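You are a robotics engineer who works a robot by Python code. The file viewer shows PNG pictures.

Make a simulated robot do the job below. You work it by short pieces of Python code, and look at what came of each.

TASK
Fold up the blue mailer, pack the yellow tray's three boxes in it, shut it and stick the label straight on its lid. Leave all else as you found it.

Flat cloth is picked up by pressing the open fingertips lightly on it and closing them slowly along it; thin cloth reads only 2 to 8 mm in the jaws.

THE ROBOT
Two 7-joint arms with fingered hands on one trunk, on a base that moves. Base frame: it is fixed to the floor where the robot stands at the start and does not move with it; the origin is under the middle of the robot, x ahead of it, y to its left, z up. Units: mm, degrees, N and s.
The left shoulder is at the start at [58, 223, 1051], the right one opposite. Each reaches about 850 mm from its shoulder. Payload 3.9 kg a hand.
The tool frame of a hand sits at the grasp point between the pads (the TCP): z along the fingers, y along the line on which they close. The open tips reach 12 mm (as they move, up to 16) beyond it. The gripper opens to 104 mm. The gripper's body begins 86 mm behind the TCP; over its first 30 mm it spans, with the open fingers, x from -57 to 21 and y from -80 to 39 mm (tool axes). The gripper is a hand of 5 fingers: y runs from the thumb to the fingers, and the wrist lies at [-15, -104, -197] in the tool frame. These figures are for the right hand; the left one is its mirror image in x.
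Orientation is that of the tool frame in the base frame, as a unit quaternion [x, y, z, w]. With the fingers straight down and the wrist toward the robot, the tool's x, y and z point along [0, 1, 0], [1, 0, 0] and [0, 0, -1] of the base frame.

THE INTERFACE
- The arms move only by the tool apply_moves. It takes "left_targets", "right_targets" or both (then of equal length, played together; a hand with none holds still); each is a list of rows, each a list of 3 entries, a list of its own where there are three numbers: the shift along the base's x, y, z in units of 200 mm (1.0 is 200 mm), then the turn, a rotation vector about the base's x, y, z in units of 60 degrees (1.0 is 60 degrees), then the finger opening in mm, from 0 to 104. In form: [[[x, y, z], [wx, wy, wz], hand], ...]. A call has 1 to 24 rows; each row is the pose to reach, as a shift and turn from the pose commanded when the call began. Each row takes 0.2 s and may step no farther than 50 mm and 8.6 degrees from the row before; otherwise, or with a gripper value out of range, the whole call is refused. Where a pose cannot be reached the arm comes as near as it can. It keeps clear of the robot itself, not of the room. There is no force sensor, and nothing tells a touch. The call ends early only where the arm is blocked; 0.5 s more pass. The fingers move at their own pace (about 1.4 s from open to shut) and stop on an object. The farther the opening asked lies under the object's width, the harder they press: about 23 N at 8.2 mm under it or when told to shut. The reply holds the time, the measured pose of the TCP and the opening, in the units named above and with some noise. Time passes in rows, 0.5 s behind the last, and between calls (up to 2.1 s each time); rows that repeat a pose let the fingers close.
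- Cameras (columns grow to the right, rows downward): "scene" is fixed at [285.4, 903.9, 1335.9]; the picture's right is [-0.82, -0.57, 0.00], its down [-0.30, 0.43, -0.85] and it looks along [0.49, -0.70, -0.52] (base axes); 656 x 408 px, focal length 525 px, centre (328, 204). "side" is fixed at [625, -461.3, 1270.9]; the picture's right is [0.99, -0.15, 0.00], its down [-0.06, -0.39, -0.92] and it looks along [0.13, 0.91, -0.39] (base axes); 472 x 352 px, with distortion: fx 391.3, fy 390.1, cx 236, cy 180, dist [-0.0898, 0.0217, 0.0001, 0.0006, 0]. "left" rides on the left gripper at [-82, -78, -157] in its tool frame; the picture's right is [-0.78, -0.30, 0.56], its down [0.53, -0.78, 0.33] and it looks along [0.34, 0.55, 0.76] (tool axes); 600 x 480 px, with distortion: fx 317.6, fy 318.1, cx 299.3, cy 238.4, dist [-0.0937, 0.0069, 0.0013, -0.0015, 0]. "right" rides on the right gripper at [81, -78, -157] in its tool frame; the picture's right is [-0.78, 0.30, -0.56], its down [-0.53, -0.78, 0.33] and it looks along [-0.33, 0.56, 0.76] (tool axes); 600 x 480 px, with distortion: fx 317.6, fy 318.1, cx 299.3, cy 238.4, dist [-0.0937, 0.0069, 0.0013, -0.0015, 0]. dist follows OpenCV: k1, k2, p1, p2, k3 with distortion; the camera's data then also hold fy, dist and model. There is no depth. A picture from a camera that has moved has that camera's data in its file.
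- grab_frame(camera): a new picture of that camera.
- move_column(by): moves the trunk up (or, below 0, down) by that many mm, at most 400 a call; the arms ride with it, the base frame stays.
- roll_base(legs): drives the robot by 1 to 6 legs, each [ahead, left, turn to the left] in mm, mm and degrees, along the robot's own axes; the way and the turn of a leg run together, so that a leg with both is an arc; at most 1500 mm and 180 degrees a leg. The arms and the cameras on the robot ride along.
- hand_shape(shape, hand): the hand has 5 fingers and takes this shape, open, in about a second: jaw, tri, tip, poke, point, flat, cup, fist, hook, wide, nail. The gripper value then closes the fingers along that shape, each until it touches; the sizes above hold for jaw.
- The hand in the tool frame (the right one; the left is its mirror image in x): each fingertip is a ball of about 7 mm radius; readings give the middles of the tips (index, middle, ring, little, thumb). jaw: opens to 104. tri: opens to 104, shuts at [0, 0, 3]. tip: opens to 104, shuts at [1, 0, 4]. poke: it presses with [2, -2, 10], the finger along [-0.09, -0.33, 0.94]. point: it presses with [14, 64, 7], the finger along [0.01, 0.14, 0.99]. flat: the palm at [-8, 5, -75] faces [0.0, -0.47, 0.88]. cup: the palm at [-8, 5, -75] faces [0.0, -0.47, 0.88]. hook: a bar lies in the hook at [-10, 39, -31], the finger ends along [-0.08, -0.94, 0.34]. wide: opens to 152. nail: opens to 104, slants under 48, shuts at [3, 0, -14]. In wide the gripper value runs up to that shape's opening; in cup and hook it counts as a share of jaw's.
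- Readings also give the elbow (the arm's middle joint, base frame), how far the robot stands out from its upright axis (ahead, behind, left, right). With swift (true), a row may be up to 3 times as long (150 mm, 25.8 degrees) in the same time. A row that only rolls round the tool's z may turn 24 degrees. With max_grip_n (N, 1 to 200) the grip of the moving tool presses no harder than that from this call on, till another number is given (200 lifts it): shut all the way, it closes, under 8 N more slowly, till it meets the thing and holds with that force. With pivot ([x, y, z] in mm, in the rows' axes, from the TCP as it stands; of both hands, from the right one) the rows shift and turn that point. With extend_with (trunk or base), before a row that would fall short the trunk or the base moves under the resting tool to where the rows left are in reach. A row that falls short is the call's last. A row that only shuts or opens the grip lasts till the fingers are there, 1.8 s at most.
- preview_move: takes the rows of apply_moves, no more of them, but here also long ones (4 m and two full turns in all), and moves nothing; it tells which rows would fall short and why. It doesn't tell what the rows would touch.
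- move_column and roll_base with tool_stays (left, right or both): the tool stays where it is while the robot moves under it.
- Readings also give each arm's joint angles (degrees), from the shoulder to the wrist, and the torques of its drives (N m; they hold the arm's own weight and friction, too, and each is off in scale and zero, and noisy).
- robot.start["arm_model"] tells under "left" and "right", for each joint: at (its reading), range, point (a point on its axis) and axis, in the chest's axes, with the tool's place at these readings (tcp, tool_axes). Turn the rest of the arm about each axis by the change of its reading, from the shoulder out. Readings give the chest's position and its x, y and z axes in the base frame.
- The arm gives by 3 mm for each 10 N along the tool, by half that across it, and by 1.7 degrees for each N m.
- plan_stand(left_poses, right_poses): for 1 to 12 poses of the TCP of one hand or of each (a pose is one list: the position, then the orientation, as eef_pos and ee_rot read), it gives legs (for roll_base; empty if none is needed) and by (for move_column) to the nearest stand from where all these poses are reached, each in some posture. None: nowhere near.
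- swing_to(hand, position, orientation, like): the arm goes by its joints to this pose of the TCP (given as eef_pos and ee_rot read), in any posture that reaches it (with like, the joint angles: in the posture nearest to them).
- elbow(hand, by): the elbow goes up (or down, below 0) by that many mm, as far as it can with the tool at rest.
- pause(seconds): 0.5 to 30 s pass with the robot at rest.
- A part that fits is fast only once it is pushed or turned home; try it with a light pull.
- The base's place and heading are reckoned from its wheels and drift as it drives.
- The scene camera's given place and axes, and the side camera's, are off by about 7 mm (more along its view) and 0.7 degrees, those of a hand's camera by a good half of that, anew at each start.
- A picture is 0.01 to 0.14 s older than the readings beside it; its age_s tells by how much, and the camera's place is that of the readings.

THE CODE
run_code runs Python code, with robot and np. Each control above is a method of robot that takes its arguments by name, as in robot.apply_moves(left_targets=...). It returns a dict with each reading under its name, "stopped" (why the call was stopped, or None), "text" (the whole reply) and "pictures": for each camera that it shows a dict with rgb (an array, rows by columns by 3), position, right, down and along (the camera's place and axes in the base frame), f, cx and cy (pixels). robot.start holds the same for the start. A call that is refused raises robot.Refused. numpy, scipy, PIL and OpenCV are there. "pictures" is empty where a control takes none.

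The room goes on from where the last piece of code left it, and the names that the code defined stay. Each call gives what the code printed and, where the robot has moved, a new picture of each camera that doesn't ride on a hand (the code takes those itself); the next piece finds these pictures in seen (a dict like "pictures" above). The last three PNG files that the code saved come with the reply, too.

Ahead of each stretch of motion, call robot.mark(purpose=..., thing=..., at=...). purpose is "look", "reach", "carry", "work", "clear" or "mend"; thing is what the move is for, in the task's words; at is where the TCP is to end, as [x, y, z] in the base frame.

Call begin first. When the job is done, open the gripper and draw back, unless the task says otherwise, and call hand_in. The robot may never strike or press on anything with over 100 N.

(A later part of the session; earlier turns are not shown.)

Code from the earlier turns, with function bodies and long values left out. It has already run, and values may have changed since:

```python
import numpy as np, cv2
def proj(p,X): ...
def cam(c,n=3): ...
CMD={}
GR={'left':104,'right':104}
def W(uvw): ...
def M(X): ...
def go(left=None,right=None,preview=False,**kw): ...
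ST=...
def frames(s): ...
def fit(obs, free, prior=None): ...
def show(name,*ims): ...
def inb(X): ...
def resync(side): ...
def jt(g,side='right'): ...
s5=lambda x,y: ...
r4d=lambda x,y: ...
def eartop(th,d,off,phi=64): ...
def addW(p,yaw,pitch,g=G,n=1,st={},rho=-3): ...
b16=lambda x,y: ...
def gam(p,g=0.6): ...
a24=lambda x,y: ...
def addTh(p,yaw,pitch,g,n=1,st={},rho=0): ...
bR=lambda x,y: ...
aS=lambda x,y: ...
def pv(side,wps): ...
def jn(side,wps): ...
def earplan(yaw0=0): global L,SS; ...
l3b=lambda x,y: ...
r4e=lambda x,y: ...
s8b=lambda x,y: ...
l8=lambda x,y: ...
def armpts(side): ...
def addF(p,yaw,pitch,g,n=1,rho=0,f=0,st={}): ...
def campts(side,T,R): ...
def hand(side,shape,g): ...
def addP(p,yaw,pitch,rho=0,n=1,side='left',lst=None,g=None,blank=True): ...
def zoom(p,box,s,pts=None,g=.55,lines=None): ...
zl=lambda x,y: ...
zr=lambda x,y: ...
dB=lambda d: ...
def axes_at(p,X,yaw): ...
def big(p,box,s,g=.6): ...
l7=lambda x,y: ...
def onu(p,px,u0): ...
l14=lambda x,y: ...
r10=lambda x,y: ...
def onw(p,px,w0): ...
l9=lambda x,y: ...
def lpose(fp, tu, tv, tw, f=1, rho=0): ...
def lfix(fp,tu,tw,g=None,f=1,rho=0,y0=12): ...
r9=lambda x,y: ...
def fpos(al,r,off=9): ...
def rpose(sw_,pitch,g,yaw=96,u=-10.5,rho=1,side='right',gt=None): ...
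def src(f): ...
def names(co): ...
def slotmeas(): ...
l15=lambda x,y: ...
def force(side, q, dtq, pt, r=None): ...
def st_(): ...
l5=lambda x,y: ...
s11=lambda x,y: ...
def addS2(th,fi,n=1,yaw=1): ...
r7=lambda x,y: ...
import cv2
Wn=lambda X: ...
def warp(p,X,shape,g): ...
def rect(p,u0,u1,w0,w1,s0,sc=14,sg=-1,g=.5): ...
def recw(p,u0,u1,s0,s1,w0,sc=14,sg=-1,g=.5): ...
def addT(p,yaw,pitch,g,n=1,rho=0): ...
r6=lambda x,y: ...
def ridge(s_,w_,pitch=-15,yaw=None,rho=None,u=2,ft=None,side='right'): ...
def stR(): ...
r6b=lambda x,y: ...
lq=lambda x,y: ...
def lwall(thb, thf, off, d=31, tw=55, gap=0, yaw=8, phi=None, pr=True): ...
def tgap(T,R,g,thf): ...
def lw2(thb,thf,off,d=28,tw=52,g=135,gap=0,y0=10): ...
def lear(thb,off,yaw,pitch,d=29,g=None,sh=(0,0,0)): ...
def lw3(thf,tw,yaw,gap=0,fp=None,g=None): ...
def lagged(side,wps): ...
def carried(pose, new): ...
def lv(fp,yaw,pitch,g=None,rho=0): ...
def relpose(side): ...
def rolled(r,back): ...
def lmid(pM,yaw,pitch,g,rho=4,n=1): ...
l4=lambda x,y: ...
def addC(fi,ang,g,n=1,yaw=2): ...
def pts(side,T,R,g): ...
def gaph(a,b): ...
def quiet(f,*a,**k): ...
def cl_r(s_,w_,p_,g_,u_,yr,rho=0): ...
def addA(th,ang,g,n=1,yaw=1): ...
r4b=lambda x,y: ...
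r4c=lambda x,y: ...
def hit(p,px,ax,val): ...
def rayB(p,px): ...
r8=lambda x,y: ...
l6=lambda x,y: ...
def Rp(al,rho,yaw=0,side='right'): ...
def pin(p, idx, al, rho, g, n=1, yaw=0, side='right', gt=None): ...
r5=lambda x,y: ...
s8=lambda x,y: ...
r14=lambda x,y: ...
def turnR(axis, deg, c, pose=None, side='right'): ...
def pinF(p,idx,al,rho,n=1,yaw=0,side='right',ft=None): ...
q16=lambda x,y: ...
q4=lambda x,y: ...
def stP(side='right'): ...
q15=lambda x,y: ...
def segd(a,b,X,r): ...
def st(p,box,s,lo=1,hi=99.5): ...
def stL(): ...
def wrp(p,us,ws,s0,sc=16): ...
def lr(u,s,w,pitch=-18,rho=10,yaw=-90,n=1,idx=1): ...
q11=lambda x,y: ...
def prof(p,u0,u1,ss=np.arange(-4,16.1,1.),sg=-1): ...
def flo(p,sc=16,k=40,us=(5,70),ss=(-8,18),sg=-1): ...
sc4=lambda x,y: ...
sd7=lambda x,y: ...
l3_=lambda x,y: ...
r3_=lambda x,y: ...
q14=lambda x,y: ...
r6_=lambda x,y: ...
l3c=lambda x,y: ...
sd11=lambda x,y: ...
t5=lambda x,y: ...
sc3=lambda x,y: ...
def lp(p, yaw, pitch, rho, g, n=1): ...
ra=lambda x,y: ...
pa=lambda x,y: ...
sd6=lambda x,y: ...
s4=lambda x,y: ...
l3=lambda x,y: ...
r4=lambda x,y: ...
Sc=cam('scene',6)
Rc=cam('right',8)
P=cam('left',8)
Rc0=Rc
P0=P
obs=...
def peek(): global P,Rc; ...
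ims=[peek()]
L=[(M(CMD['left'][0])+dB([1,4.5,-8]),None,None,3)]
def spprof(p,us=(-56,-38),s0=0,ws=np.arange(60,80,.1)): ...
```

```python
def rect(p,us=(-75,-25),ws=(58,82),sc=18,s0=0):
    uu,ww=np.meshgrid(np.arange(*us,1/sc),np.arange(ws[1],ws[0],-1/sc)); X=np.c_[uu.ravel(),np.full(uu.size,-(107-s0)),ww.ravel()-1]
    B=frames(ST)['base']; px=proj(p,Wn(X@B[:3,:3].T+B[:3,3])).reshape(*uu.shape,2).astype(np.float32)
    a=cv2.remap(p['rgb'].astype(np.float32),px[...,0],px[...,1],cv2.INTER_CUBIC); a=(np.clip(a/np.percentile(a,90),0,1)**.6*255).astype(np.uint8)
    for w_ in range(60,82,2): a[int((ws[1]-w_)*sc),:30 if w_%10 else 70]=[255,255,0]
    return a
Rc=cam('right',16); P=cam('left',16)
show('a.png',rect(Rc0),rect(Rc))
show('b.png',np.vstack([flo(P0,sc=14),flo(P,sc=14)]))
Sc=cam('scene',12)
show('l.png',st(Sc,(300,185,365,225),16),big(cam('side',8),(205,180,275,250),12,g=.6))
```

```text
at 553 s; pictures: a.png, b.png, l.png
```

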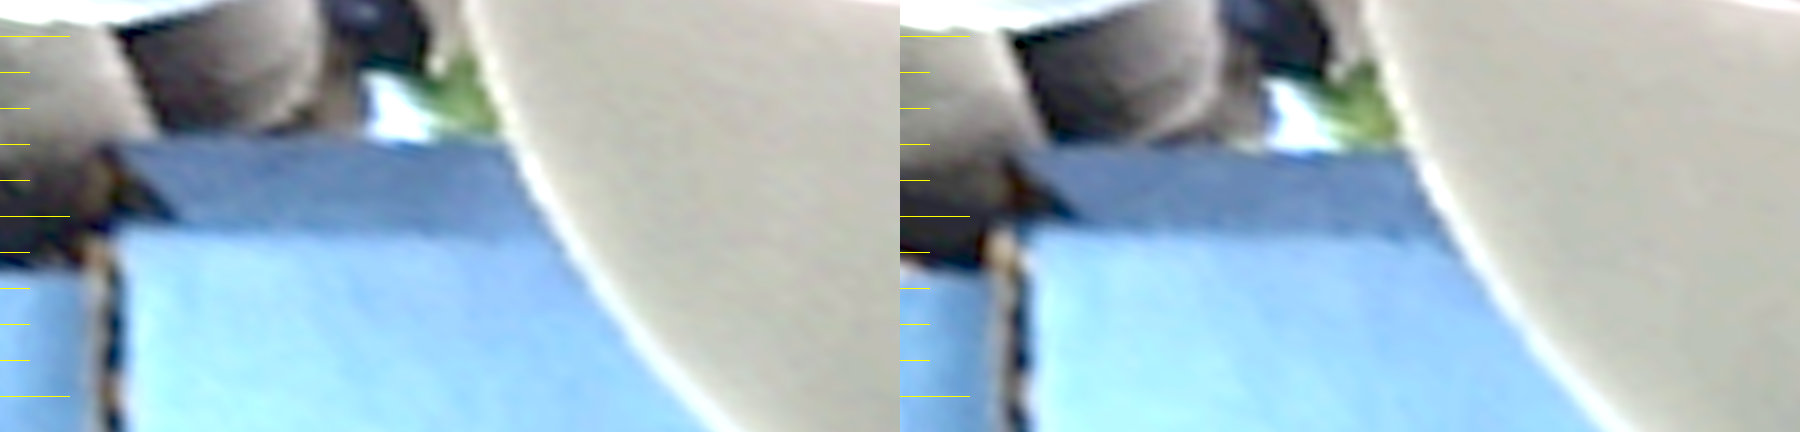

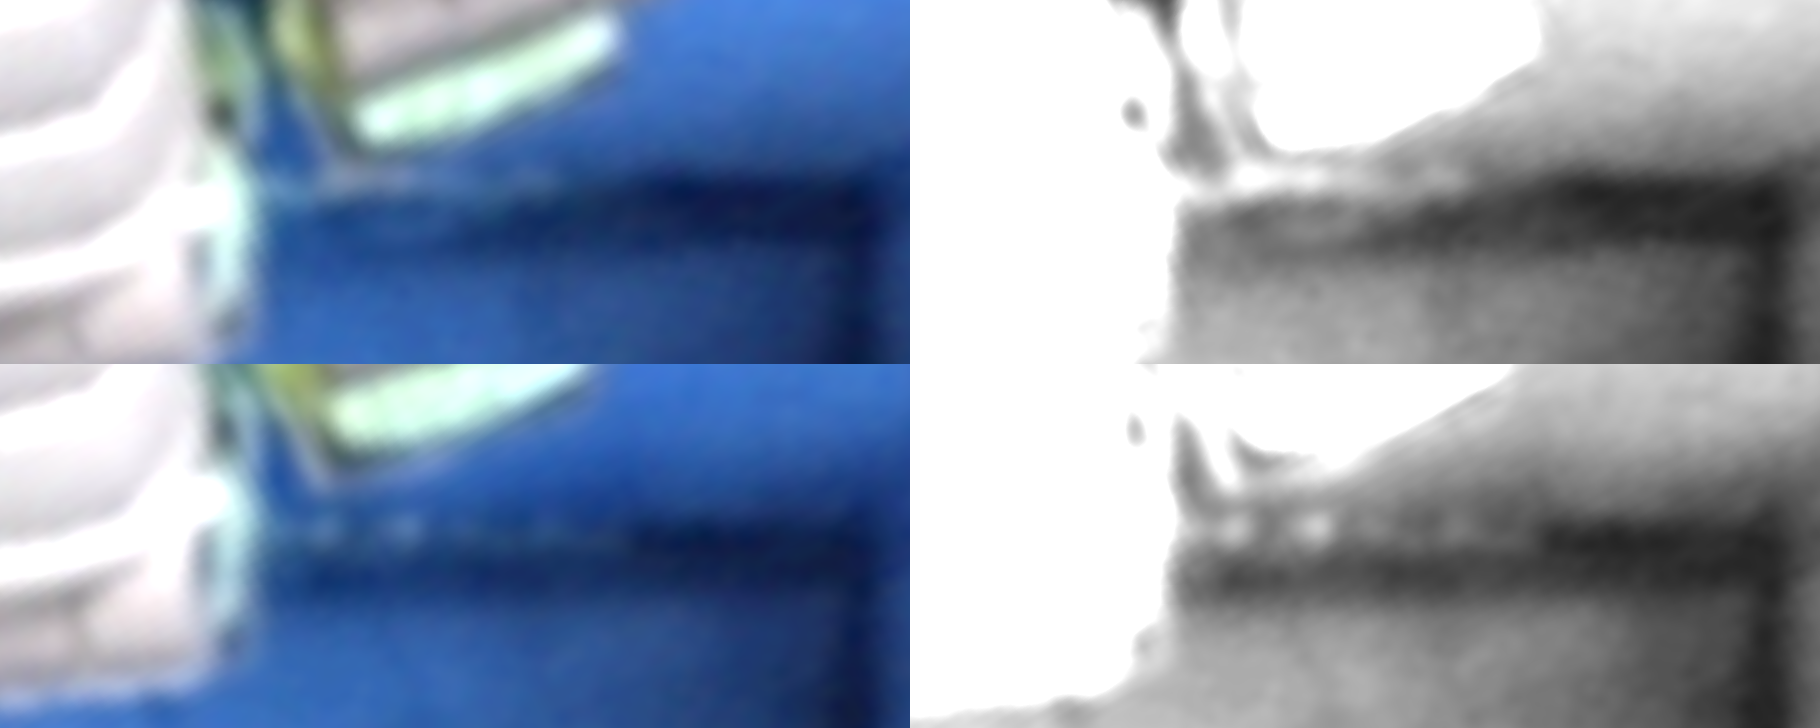

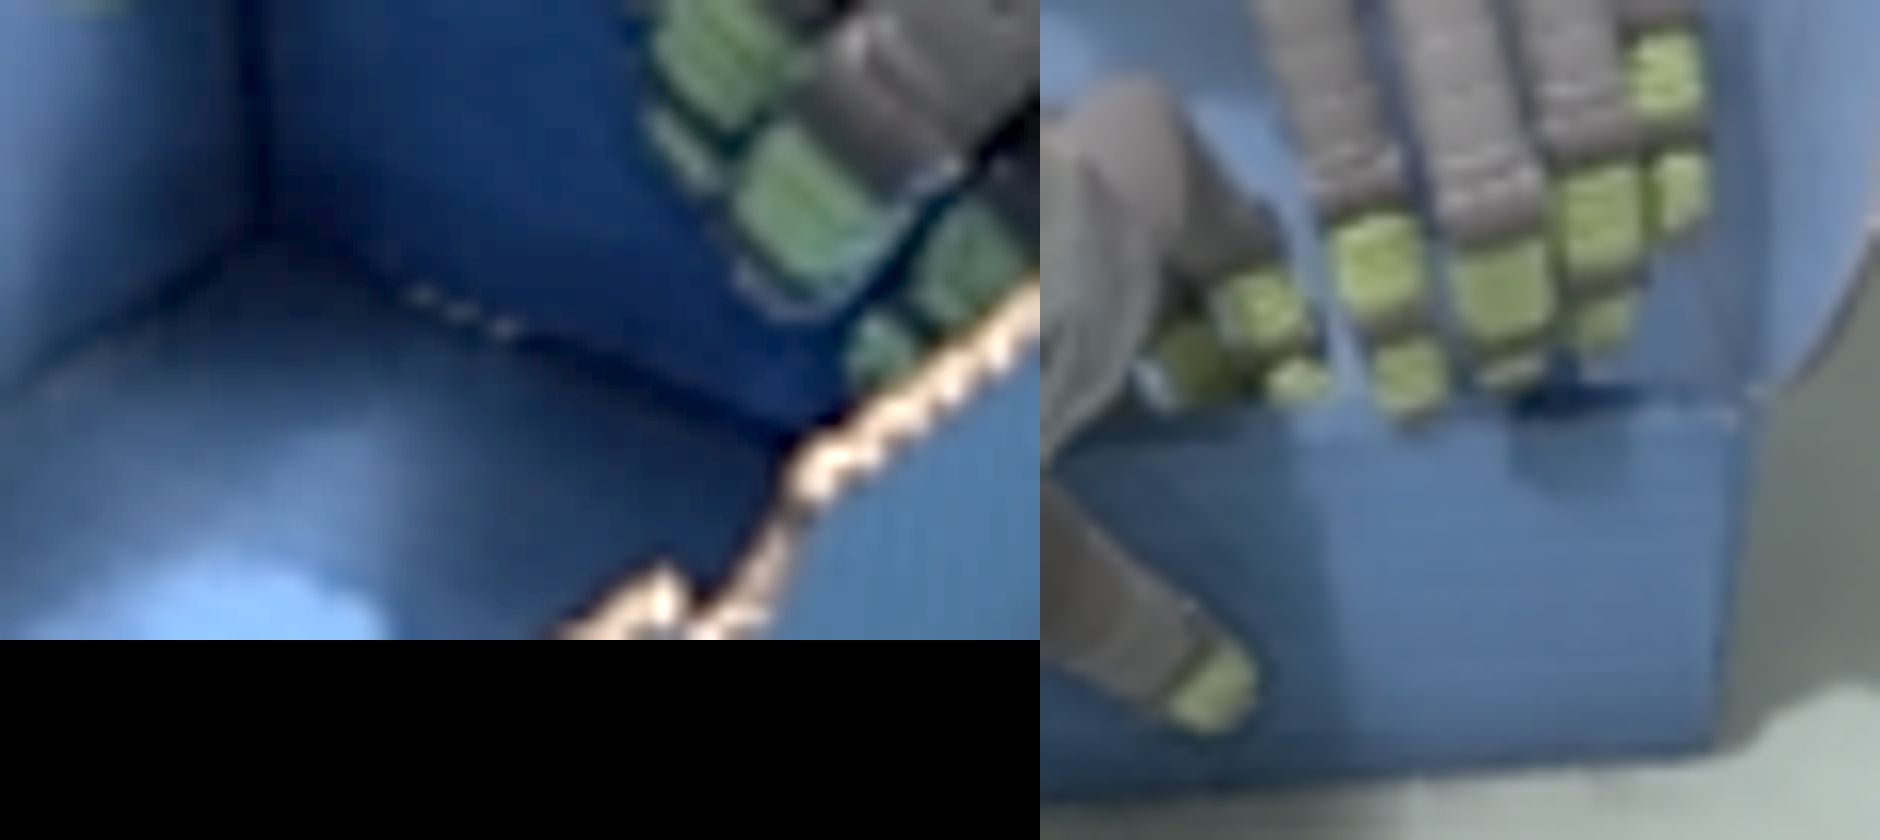

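```python
R1=Rc
L=[(M(CMD['left'][0])+dB([1,4,-10]),None,None,4),(None,None,None,1)]
go(left=L); stP(); stL()
Rc=cam('right',12); P=cam('left',12)
show('a.png',rect(R1),rect(Rc))
show('b.png',flo(P,sc=14))
show('l.png',big(P,(250,160,390,280),7,g=.4),big(cam('side',8),(205,180,275,250),12,g=.6))
```

```text
left tcp [ 61.85 -54.28  93.81] err [-3.89 -8.31 21.16] 4.1deg g 91.5 q [ 92.   6. -97.  64.  97. -60. -37.] tq [3.31, 3.63, -7.48, -2.45, -2.26, -2.53, -0.5]
   tips [[58.0, -106.4, 75.2], [74.8, -103.3, 77.9], [90.3, -107.2, 84.6], [102.9, -110.6, 103.5], [61.6, -1.2, 105.3]]
right tcp [  16.24 -106.39   28.01] err [-1.53 -0.04  0.22] 0.3deg g 10.4 q [ 46.  46. -56. 101.  82. -42. -69.] tq [11.48, 5.79, 5.2, 4.76, 0.46, 0.03, 0.23]
   tips [[12.4, -93.4, 23.4], [26.7, -93.8, 32.5], [39.1, -96.6, 42.8], [44.4, -95.7, 61.8], [21.0, -115.1, 26.7]]
  >> left joints allow a turn about the tool's z of: [30.0, -130.0]
[[-33.2, 10.1, 25.4], [-19.0, 11.4, 34.4], [-6.4, 10.2, 44.7], [-1.2, 11.9, 63.7], [-22.1, -10.4, 28.9]] [[5.9, 12.4, 4.1], [-11.0, 12.3, 3.9], [-27.0, 10.2, 1.2], [-41.5, 13.7, -11.7], [-3.5, -9.1, 2.0]]
F (array([4.9, 3.1, 0.5]), array([-0.2, -0.1,  0.3, -0.1,  0. , -0.1, -0.1]))
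L [[13.7, 3.0, 77.2], [29.9, 8.1, 79.8], [45.7, 6.2, 86.5], [58.7, 4.4, 105.5], [4.5, 108.1, 106.5]] [[-5.8, 55.1, 3.3], [11.1, 51.8, 4.5], [27.6, 54.1, -0.1], [43.5, 52.8, -16.7], [0.5, -54.2, 3.0]]
FL (array([-5.5, -2.7, 35. ]), array([ 0.2, -0. , -0.3,  0.4, -0.1,  0.1, -0.1]))
at 554 s; pictures: scene, side, a.png, b.png, l.png
```

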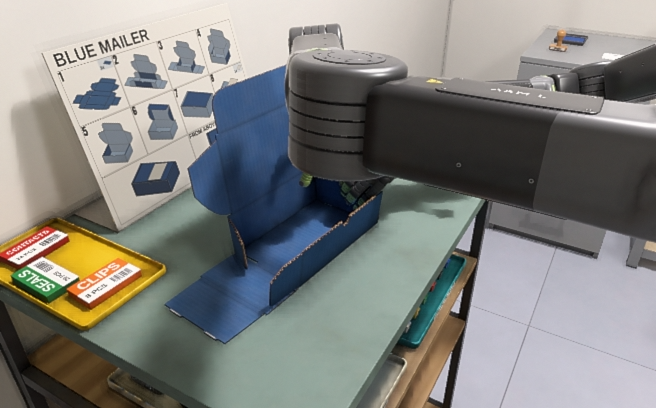

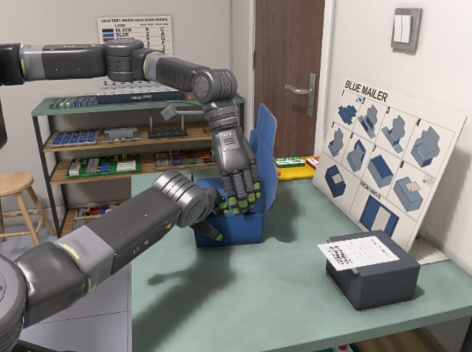

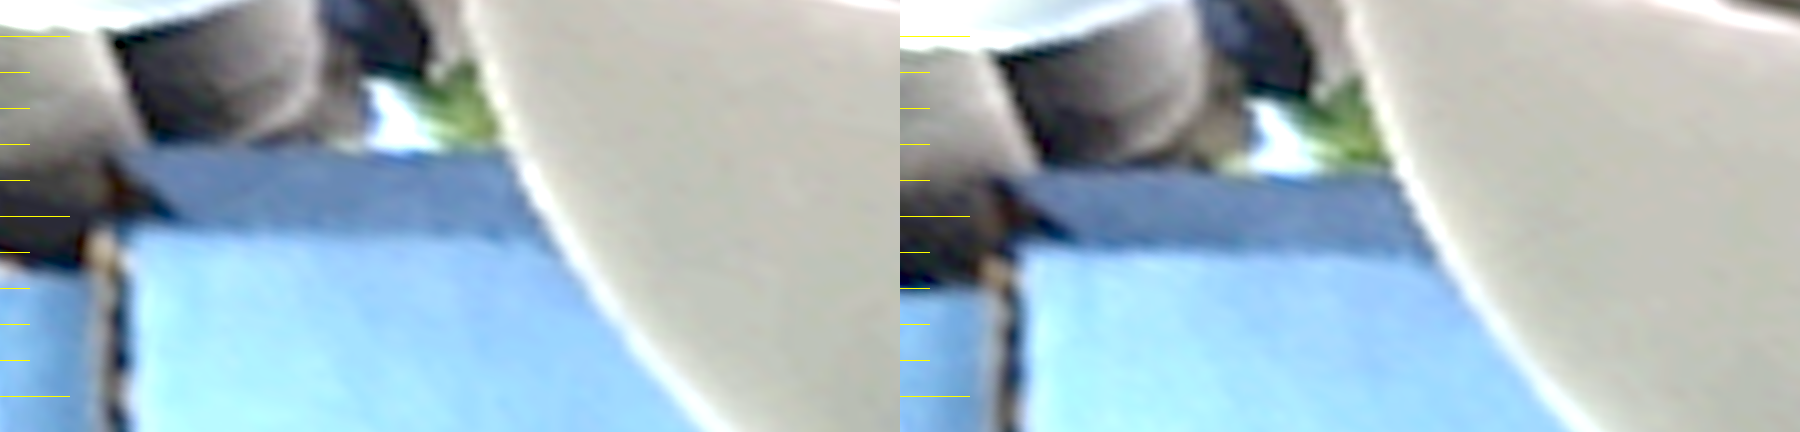

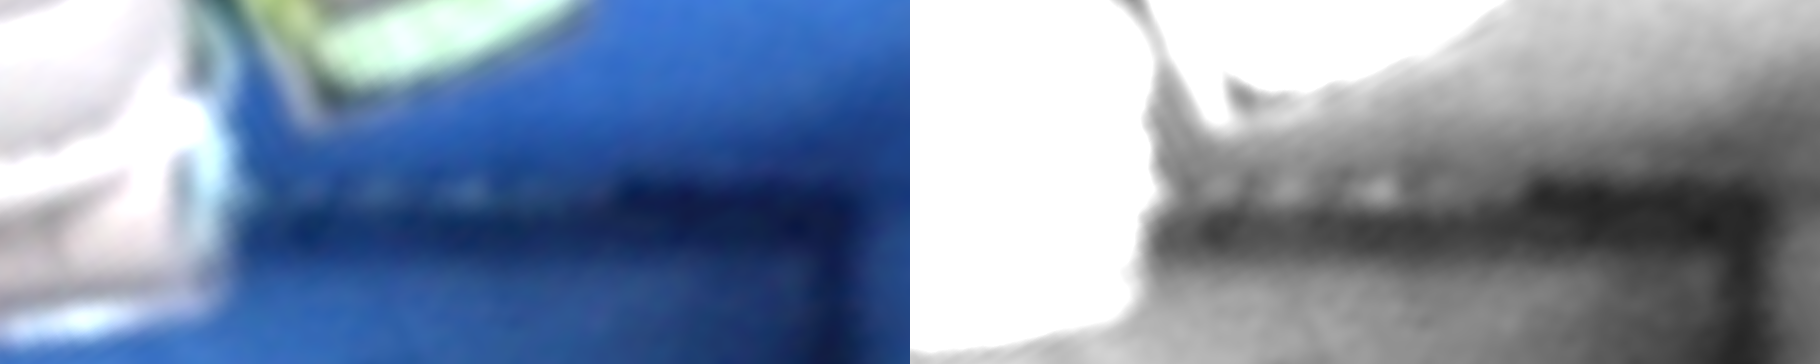

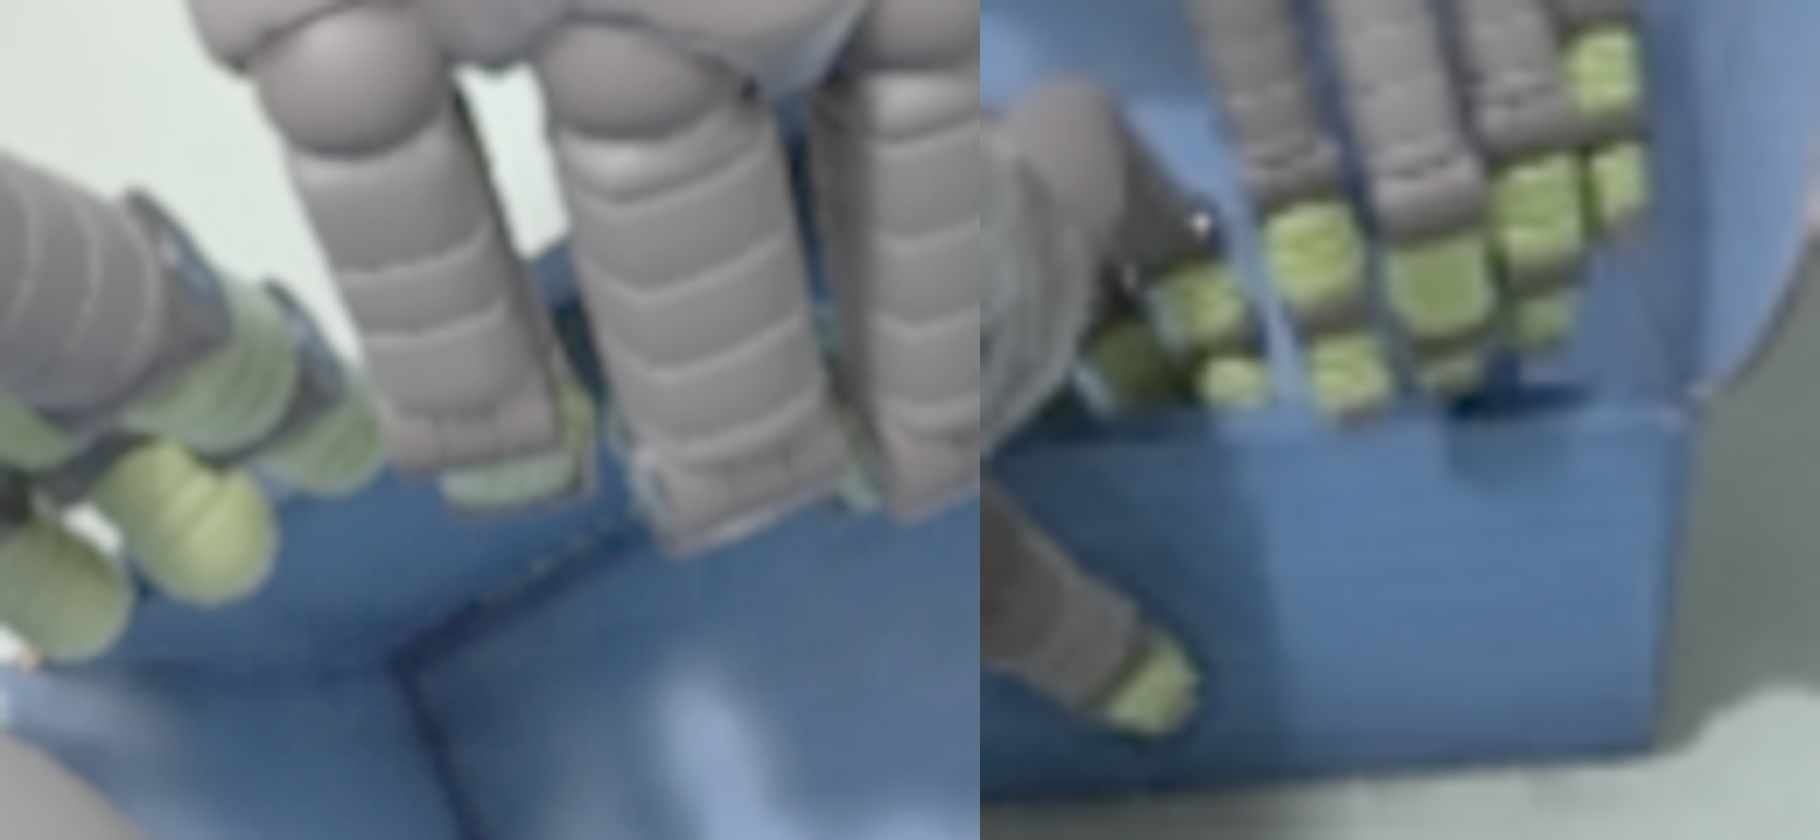

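```python
R2=Rc
go(right=[(None,None,0.,2)],max_grip_n=1.5); stP(); stL()
Rc=cam('right',12); P=cam('left',12)
show('a.png',rect(R2),rect(Rc))
show('b.png',flo(P,sc=14))
show('l.png',big(P,(250,160,390,280),7,g=.4),big(cam('side',8),(205,180,275,250),12,g=.6))
```

```text
left tcp [ 62.01 -54.7   93.61] err [-3.72 -8.72 20.96] 4.1deg g 90.0 q [ 92.   6. -97.  64.  97. -60. -37.] tq [3.51, 3.9, -7.13, -2.78, -2.2, -2.85, -0.6]
   tips [[57.2, -106.8, 75.5], [74.9, -103.8, 77.7], [90.3, -107.6, 84.3], [103.0, -111.1, 103.2], [61.9, -1.6, 105.1]]
right tcp [  16.15 -106.28   28.11] err [-1.62  0.06  0.32] 0.4deg g 10.7 q [ 46.  46. -56. 101.  83. -41. -69.] tq [11.16, 6.89, 5.4, 4.58, 0.39, 0.28, 0.19]
   tips [[12.3, -93.3, 23.5], [26.6, -93.7, 32.6], [38.9, -96.5, 43.0], [44.0, -95.6, 62.7], [19.3, -115.8, 26.4]]
  >> right joints allow a turn about the tool's z of: [100.0, -220.0]
[[-33.3, 10.2, 25.5], [-19.1, 11.5, 34.5], [-6.5, 10.3, 44.9], [-1.6, 11.9, 64.7], [-23.7, -11.4, 28.5]] [[5.9, 12.4, 4.1], [-11.0, 12.3, 3.9], [-27.0, 10.2, 1.2], [-41.7, 13.8, -12.5], [-1.9, -9.9, 1.4]]
F (array([5. , 4.6, 0.2]), array([-0.6,  0.2,  0.2,  0.1,  0.1,  0.2, -0.1]))
L [[12.8, 2.5, 77.5], [30.0, 7.7, 79.6], [45.9, 5.8, 86.3], [58.9, 3.9, 105.2], [4.8, 107.7, 106.4]] [[-6.6, 54.9, 2.6], [11.1, 51.8, 4.5], [27.6, 54.1, -0.1], [43.5, 52.8, -16.7], [0.5, -54.2, 3.0]]
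FL (array([-4.7, -3.8, 34. ]), array([ 0.1, -0.1, -0. ,  0.1, -0.1, -0. , -0.2]))
at 555 s; pictures: scene, side, a.png, b.png, l.png
```

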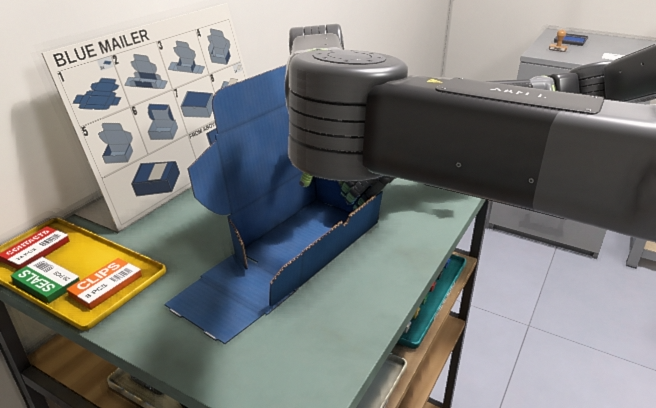

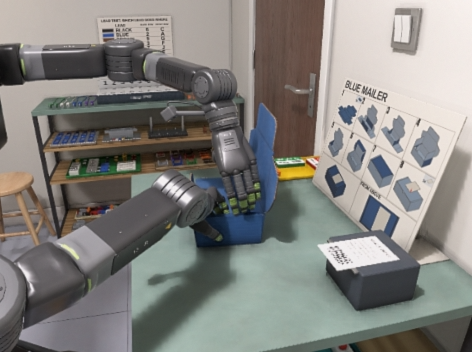

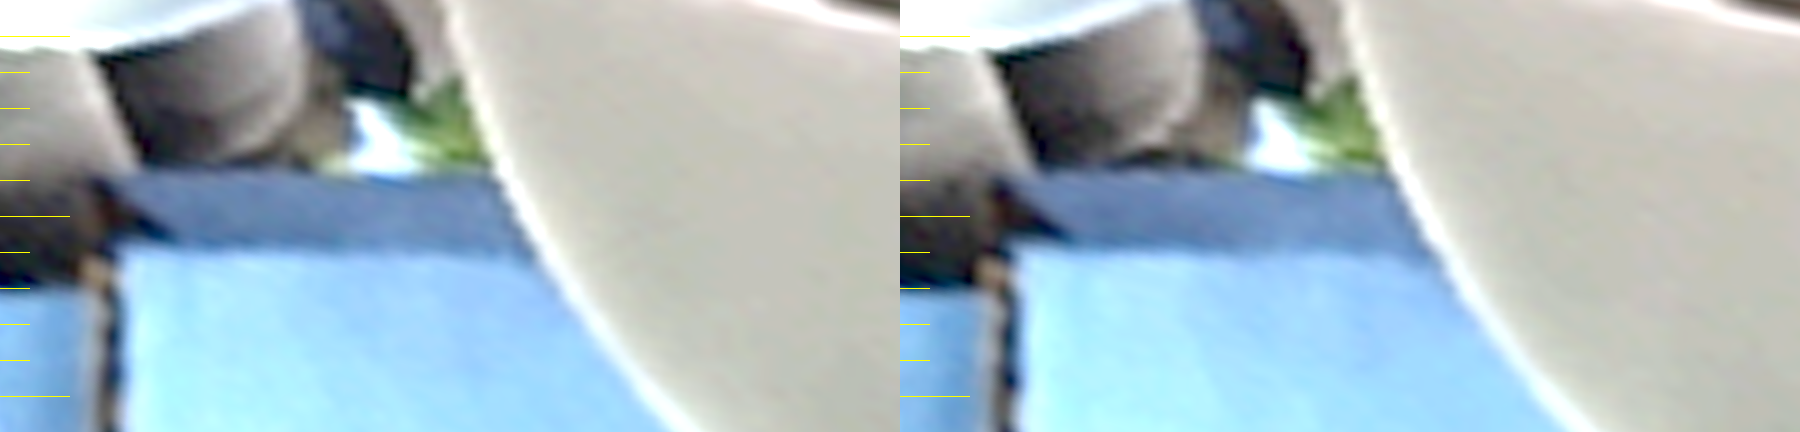

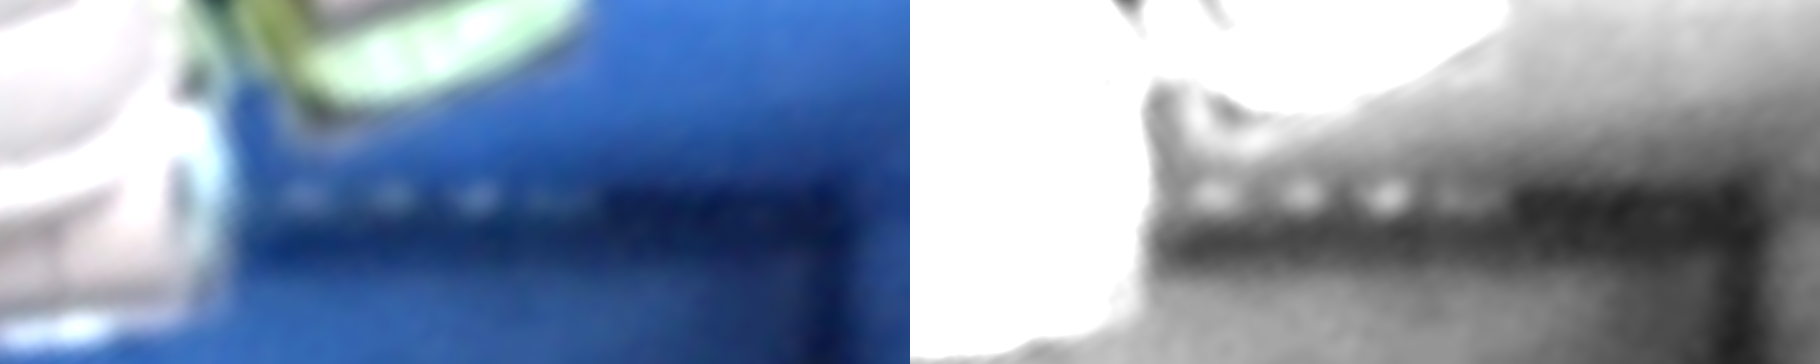

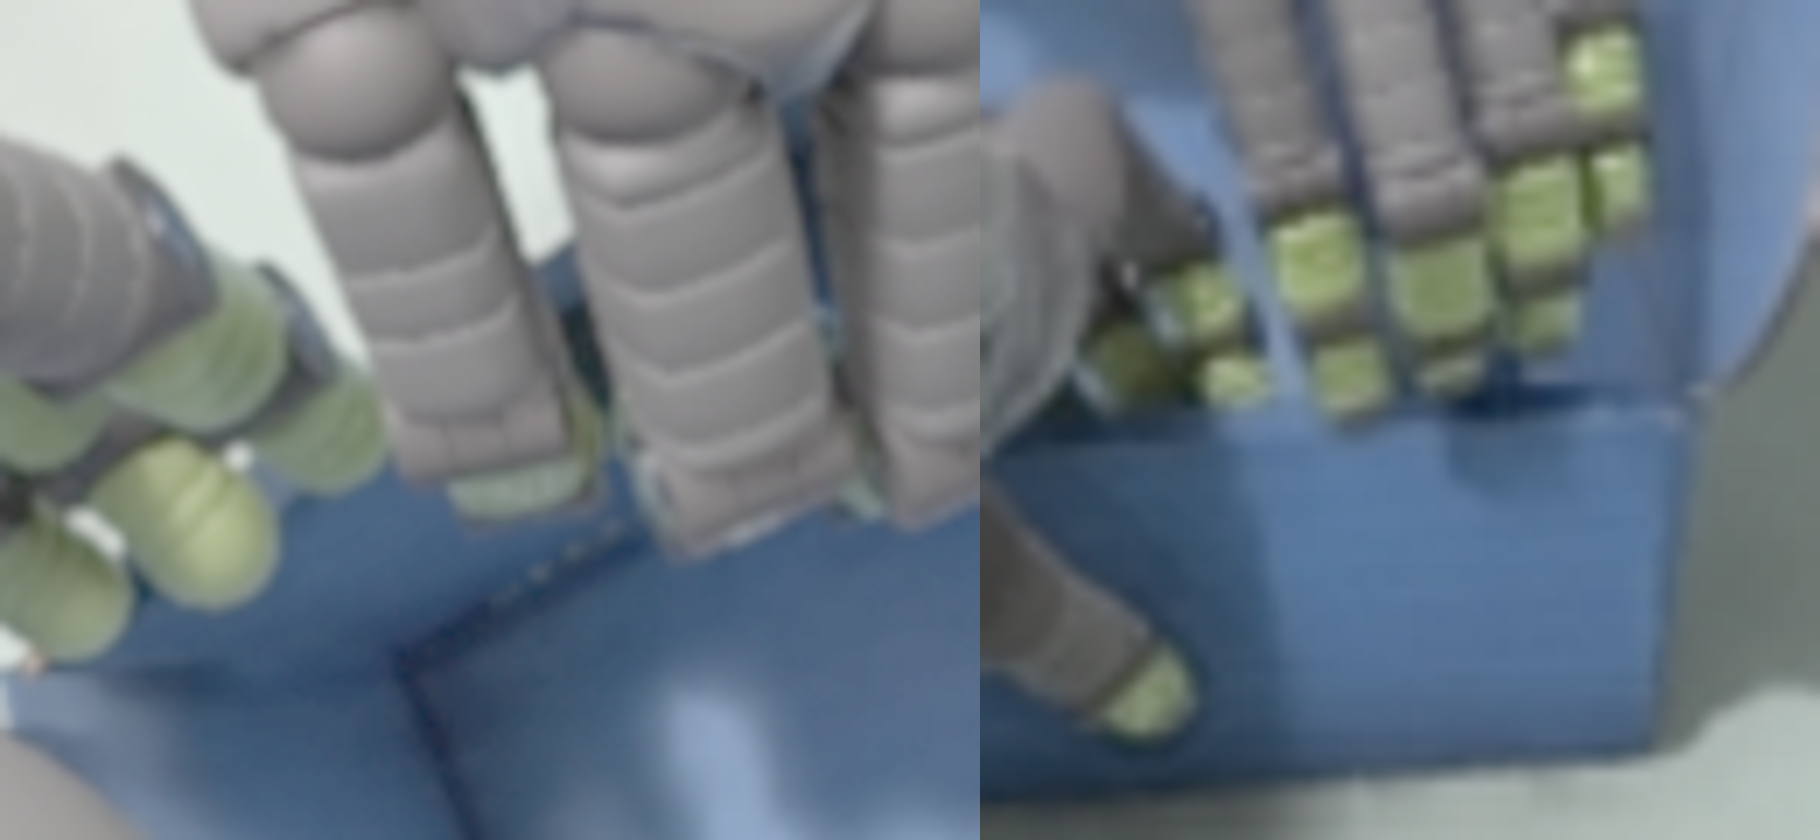

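```python
R3=Rc
L=[(M(CMD['left'][0])+dB([2,4,-12]),None,None,4),(None,None,None,1)]
go(left=L); stP(); stL()
Rc=cam('right',12); P=cam('left',12)
show('a.png',rect(R3),rect(Rc))
show('b.png',flo(P,sc=14))
show('l.png',big(P,(250,160,390,280),7,g=.4),big(cam('side',8),(205,180,275,250),12,g=.6))
```

```text
STOPPED stopped in row 5 (left hand): the arm was blocked; the commanded pose is now the measured one
left tcp [ 68.8  -57.49  89.61] err [  0.6  -15.24  28.96] 6.4deg g 94.0 q [ 90.   7. -95.  64.  97. -59. -38.] tq [20.33, -0.21, 6.36, -0.1, 0.2, 0.44, -0.15]
   tips [[63.7, -93.2, 74.4], [81.1, -116.6, 74.9], [96.8, -110.9, 82.4], [109.5, -113.7, 101.4], [69.0, -4.0, 99.0]]
right tcp [  20.54 -106.66   25.61] err [ 2.76 -0.31 -2.18] 0.2deg g 8.5 q [ 46.  46. -56. 101.  83. -42. -68.] tq [12.14, 5.91, 5.84, 4.6, 0.27, 0.86, 0.17]
   tips [[16.6, -93.6, 21.0], [31.0, -94.0, 30.0], [42.5, -96.7, 40.6], [50.2, -94.9, 61.2], [22.6, -117.3, 21.2]]
  >> left joints allow a turn about the tool's z of: [40.0, -150.0]
  >> stopped in row 5 (left hand): the arm was blocked; the commanded pose is now the measured one
[[-29.0, 10.3, 23.0], [-14.7, 11.7, 31.9], [-2.9, 10.5, 42.5], [4.5, 13.4, 63.1], [-20.3, -12.4, 23.3]] [[5.9, 12.4, 4.1], [-11.0, 12.3, 3.9], [-26.4, 10.4, 0.5], [-43.7, 14.9, -12.5], [0.4, -11.3, 2.9]]
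F (array([2. , 2.3, 0.3]), array([-0.5,  0.2,  0.1,  0.2,  0.1,  0.3, -0.1]))
L [[17.7, 16.8, 76.3], [37.8, -4.4, 77.0], [52.7, 3.3, 84.4], [65.6, 2.1, 103.4], [12.2, 106.1, 100.2]] [[-6.8, 38.1, 5.7], [11.0, 61.1, 3.0], [27.6, 54.1, -0.1], [43.5, 52.8, -16.7], [0.5, -54.2, 3.0]]
FL (array([ 1.5, -0.4, -0.1]), array([ 0.3, -0.3, -0.3,  0.4, -0.2, -0. ,  0.1]))
at 557 s; pictures: scene, side, a.png, b.png, l.png
```

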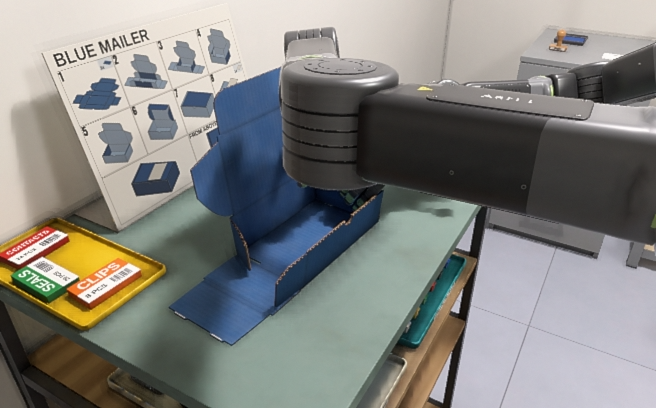

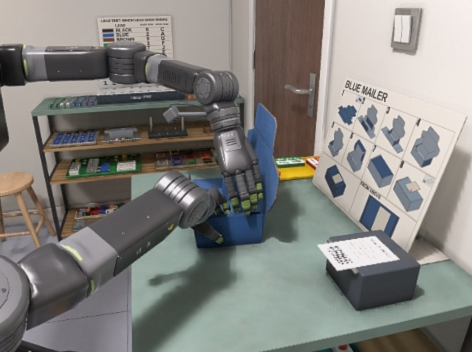

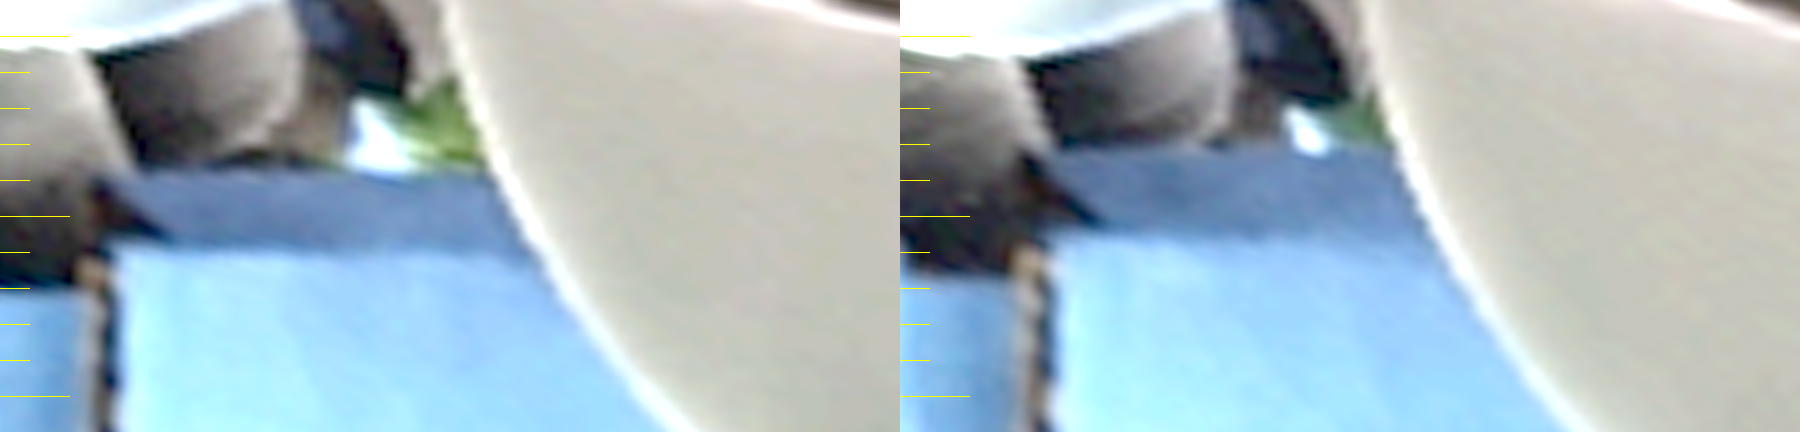

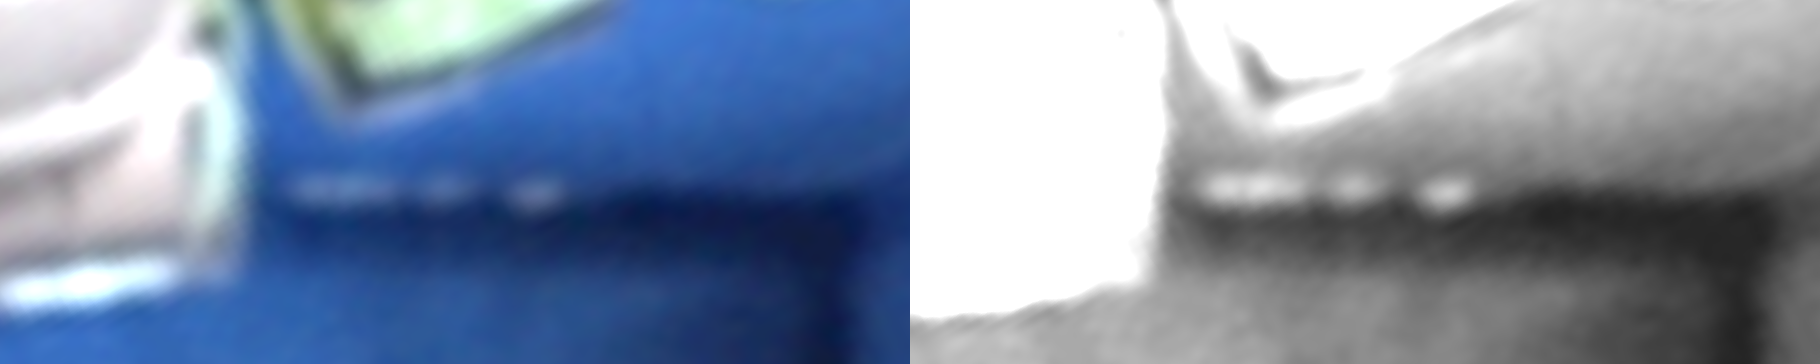

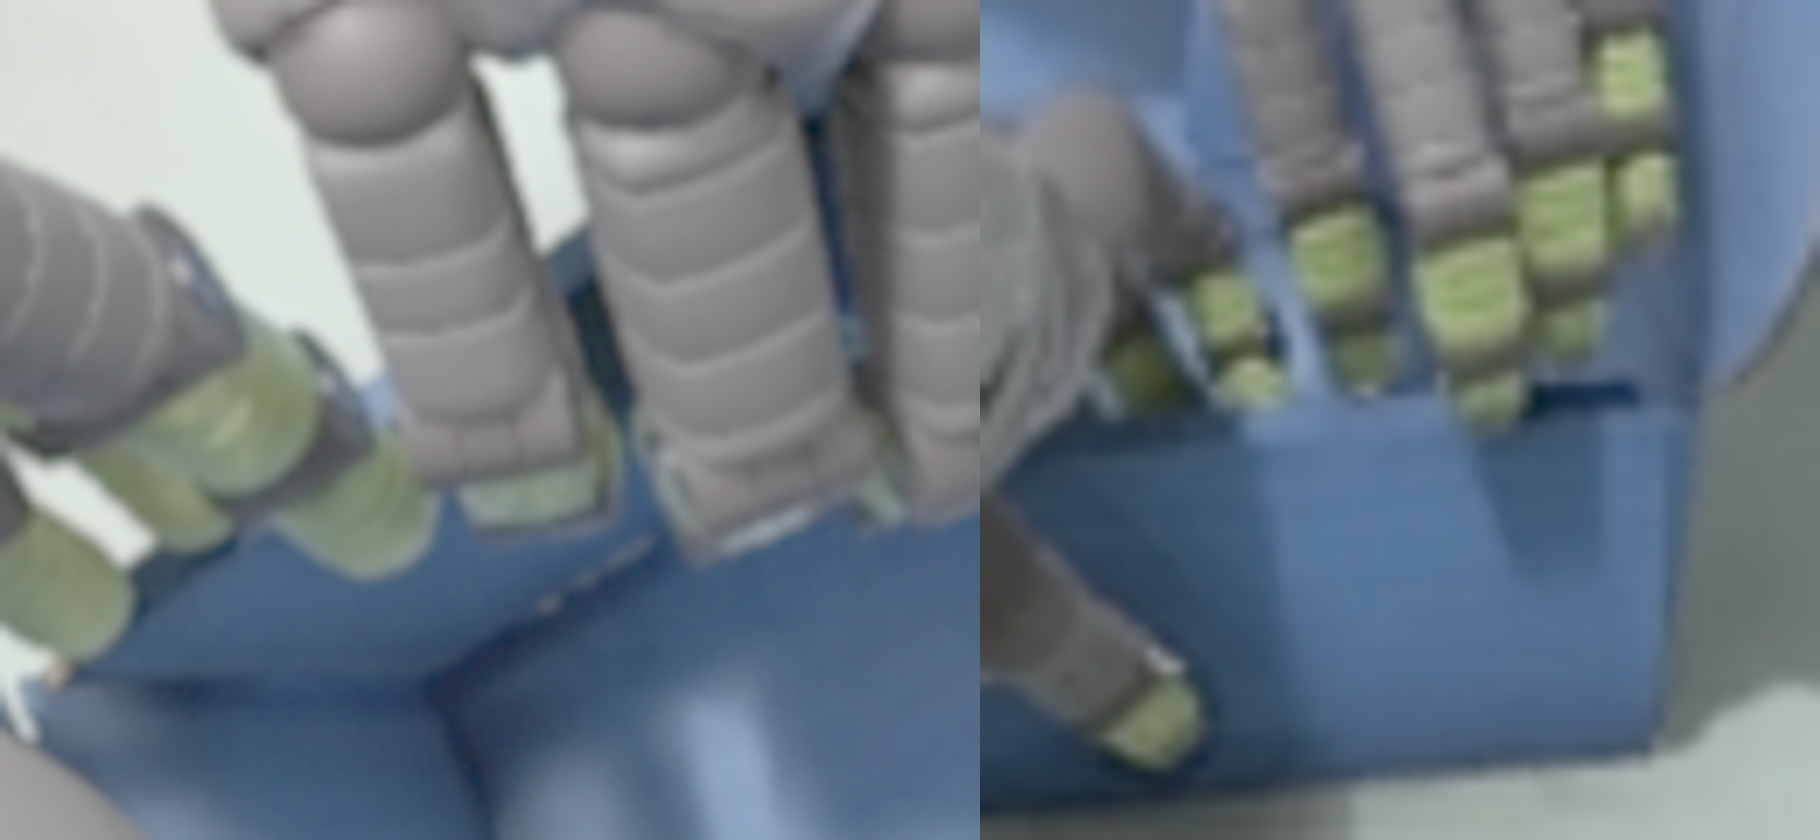

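```python
resync('left'); resync('right')
print(M(CMD['right'][0]),GR)
R4=Rc; P4=P
L=[(M(CMD['left'][0])+dB([-3,0,14]),None,92.,2)]
Rr=[(None,None,0.,2),(M(CMD['right'][0])+dB([0,1.5,0]),None,17.,1),(None,None,17.,2)]
robot.mark(purpose='work',thing='blue mailer right side wall: check that the tabs hold',at=[float(x) for x in W(Rr[1][0])])
go(left=L,right=Rr,max_grip_n=12); stP(); stL()
Rc=cam('right',12); P=cam('left',12)
show('a.png',rect(R4),rect(Rc))
show('b.png',np.vstack([flo(P4,sc=14,ss=(-8,22)),flo(P,sc=14,ss=(-8,22))]))
show('l.png',big(P,(250,160,390,280),7,g=.4),st(cam('scene',10),(300,175,365,227),16))
```

```text
[  19.26 -106.49   26.12] {'left': 92.0, 'right': 0.0}
left tcp [ 64.73 -56.94 103.41] err [ 1.23 -0.1   0.51] 1.0deg g 90.9 q [ 92.   7. -95.  65.  96. -61. -37.] tq [20.33, -0.76, 7.07, -0.9, 0.29, 0.71, -0.13]
   tips [[60.8, -107.9, 85.1], [77.1, -107.8, 88.4], [92.8, -110.2, 95.5], [105.4, -113.3, 114.5], [64.8, -3.6, 113.6]]
right tcp [  19.24 -105.34   25.51] err [-0.2  -0.34 -0.61] 0.4deg g 16.5 q [ 46.  46. -56. 101.  82. -41. -68.] tq [11.88, 5.09, 6.0, 4.9, 0.3, 0.82, 0.11]
   tips [[14.4, -88.3, 22.1], [29.3, -90.8, 30.2], [41.1, -90.7, 40.7], [48.3, -89.6, 60.5], [23.1, -119.8, 20.7]]
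  >> left joints allow a turn about the tool's z of: [40.0, -150.0]
  >> right joints allow a turn about the tool's z of: [100.0, -220.0]
[[-31.8, 15.4, 24.1], [-16.8, 14.7, 32.2], [-5.0, 16.3, 42.7], [2.0, 18.4, 62.4], [-19.4, -14.9, 22.9]] [[6.2, 16.6, 3.3], [-10.7, 14.3, 3.8], [-26.3, 15.2, 1.2], [-42.8, 18.9, -11.4], [-1.1, -15.3, 3.5]]
F (array([1.8, 1.1, 0.6]), array([-0.7,  0.1,  0.5,  0.2, -0. ,  0.2, -0.1]))
L [[16.6, 1.9, 87.1], [32.7, 4.0, 90.4], [48.6, 3.6, 97.5], [61.5, 2.1, 116.5], [8.0, 106.1, 114.9]] [[-5.8, 53.8, 4.6], [10.8, 53.2, 4.4], [27.6, 54.1, -0.1], [43.5, 52.8, -16.7], [0.5, -54.2, 3.0]]
FL (array([0.4, 1. , 0.1]), array([ 0.1, -0.5,  0. , -0.3, -0.1, -0.2,  0.1]))
at 558 s; pictures: scene, side, a.png, b.png
```

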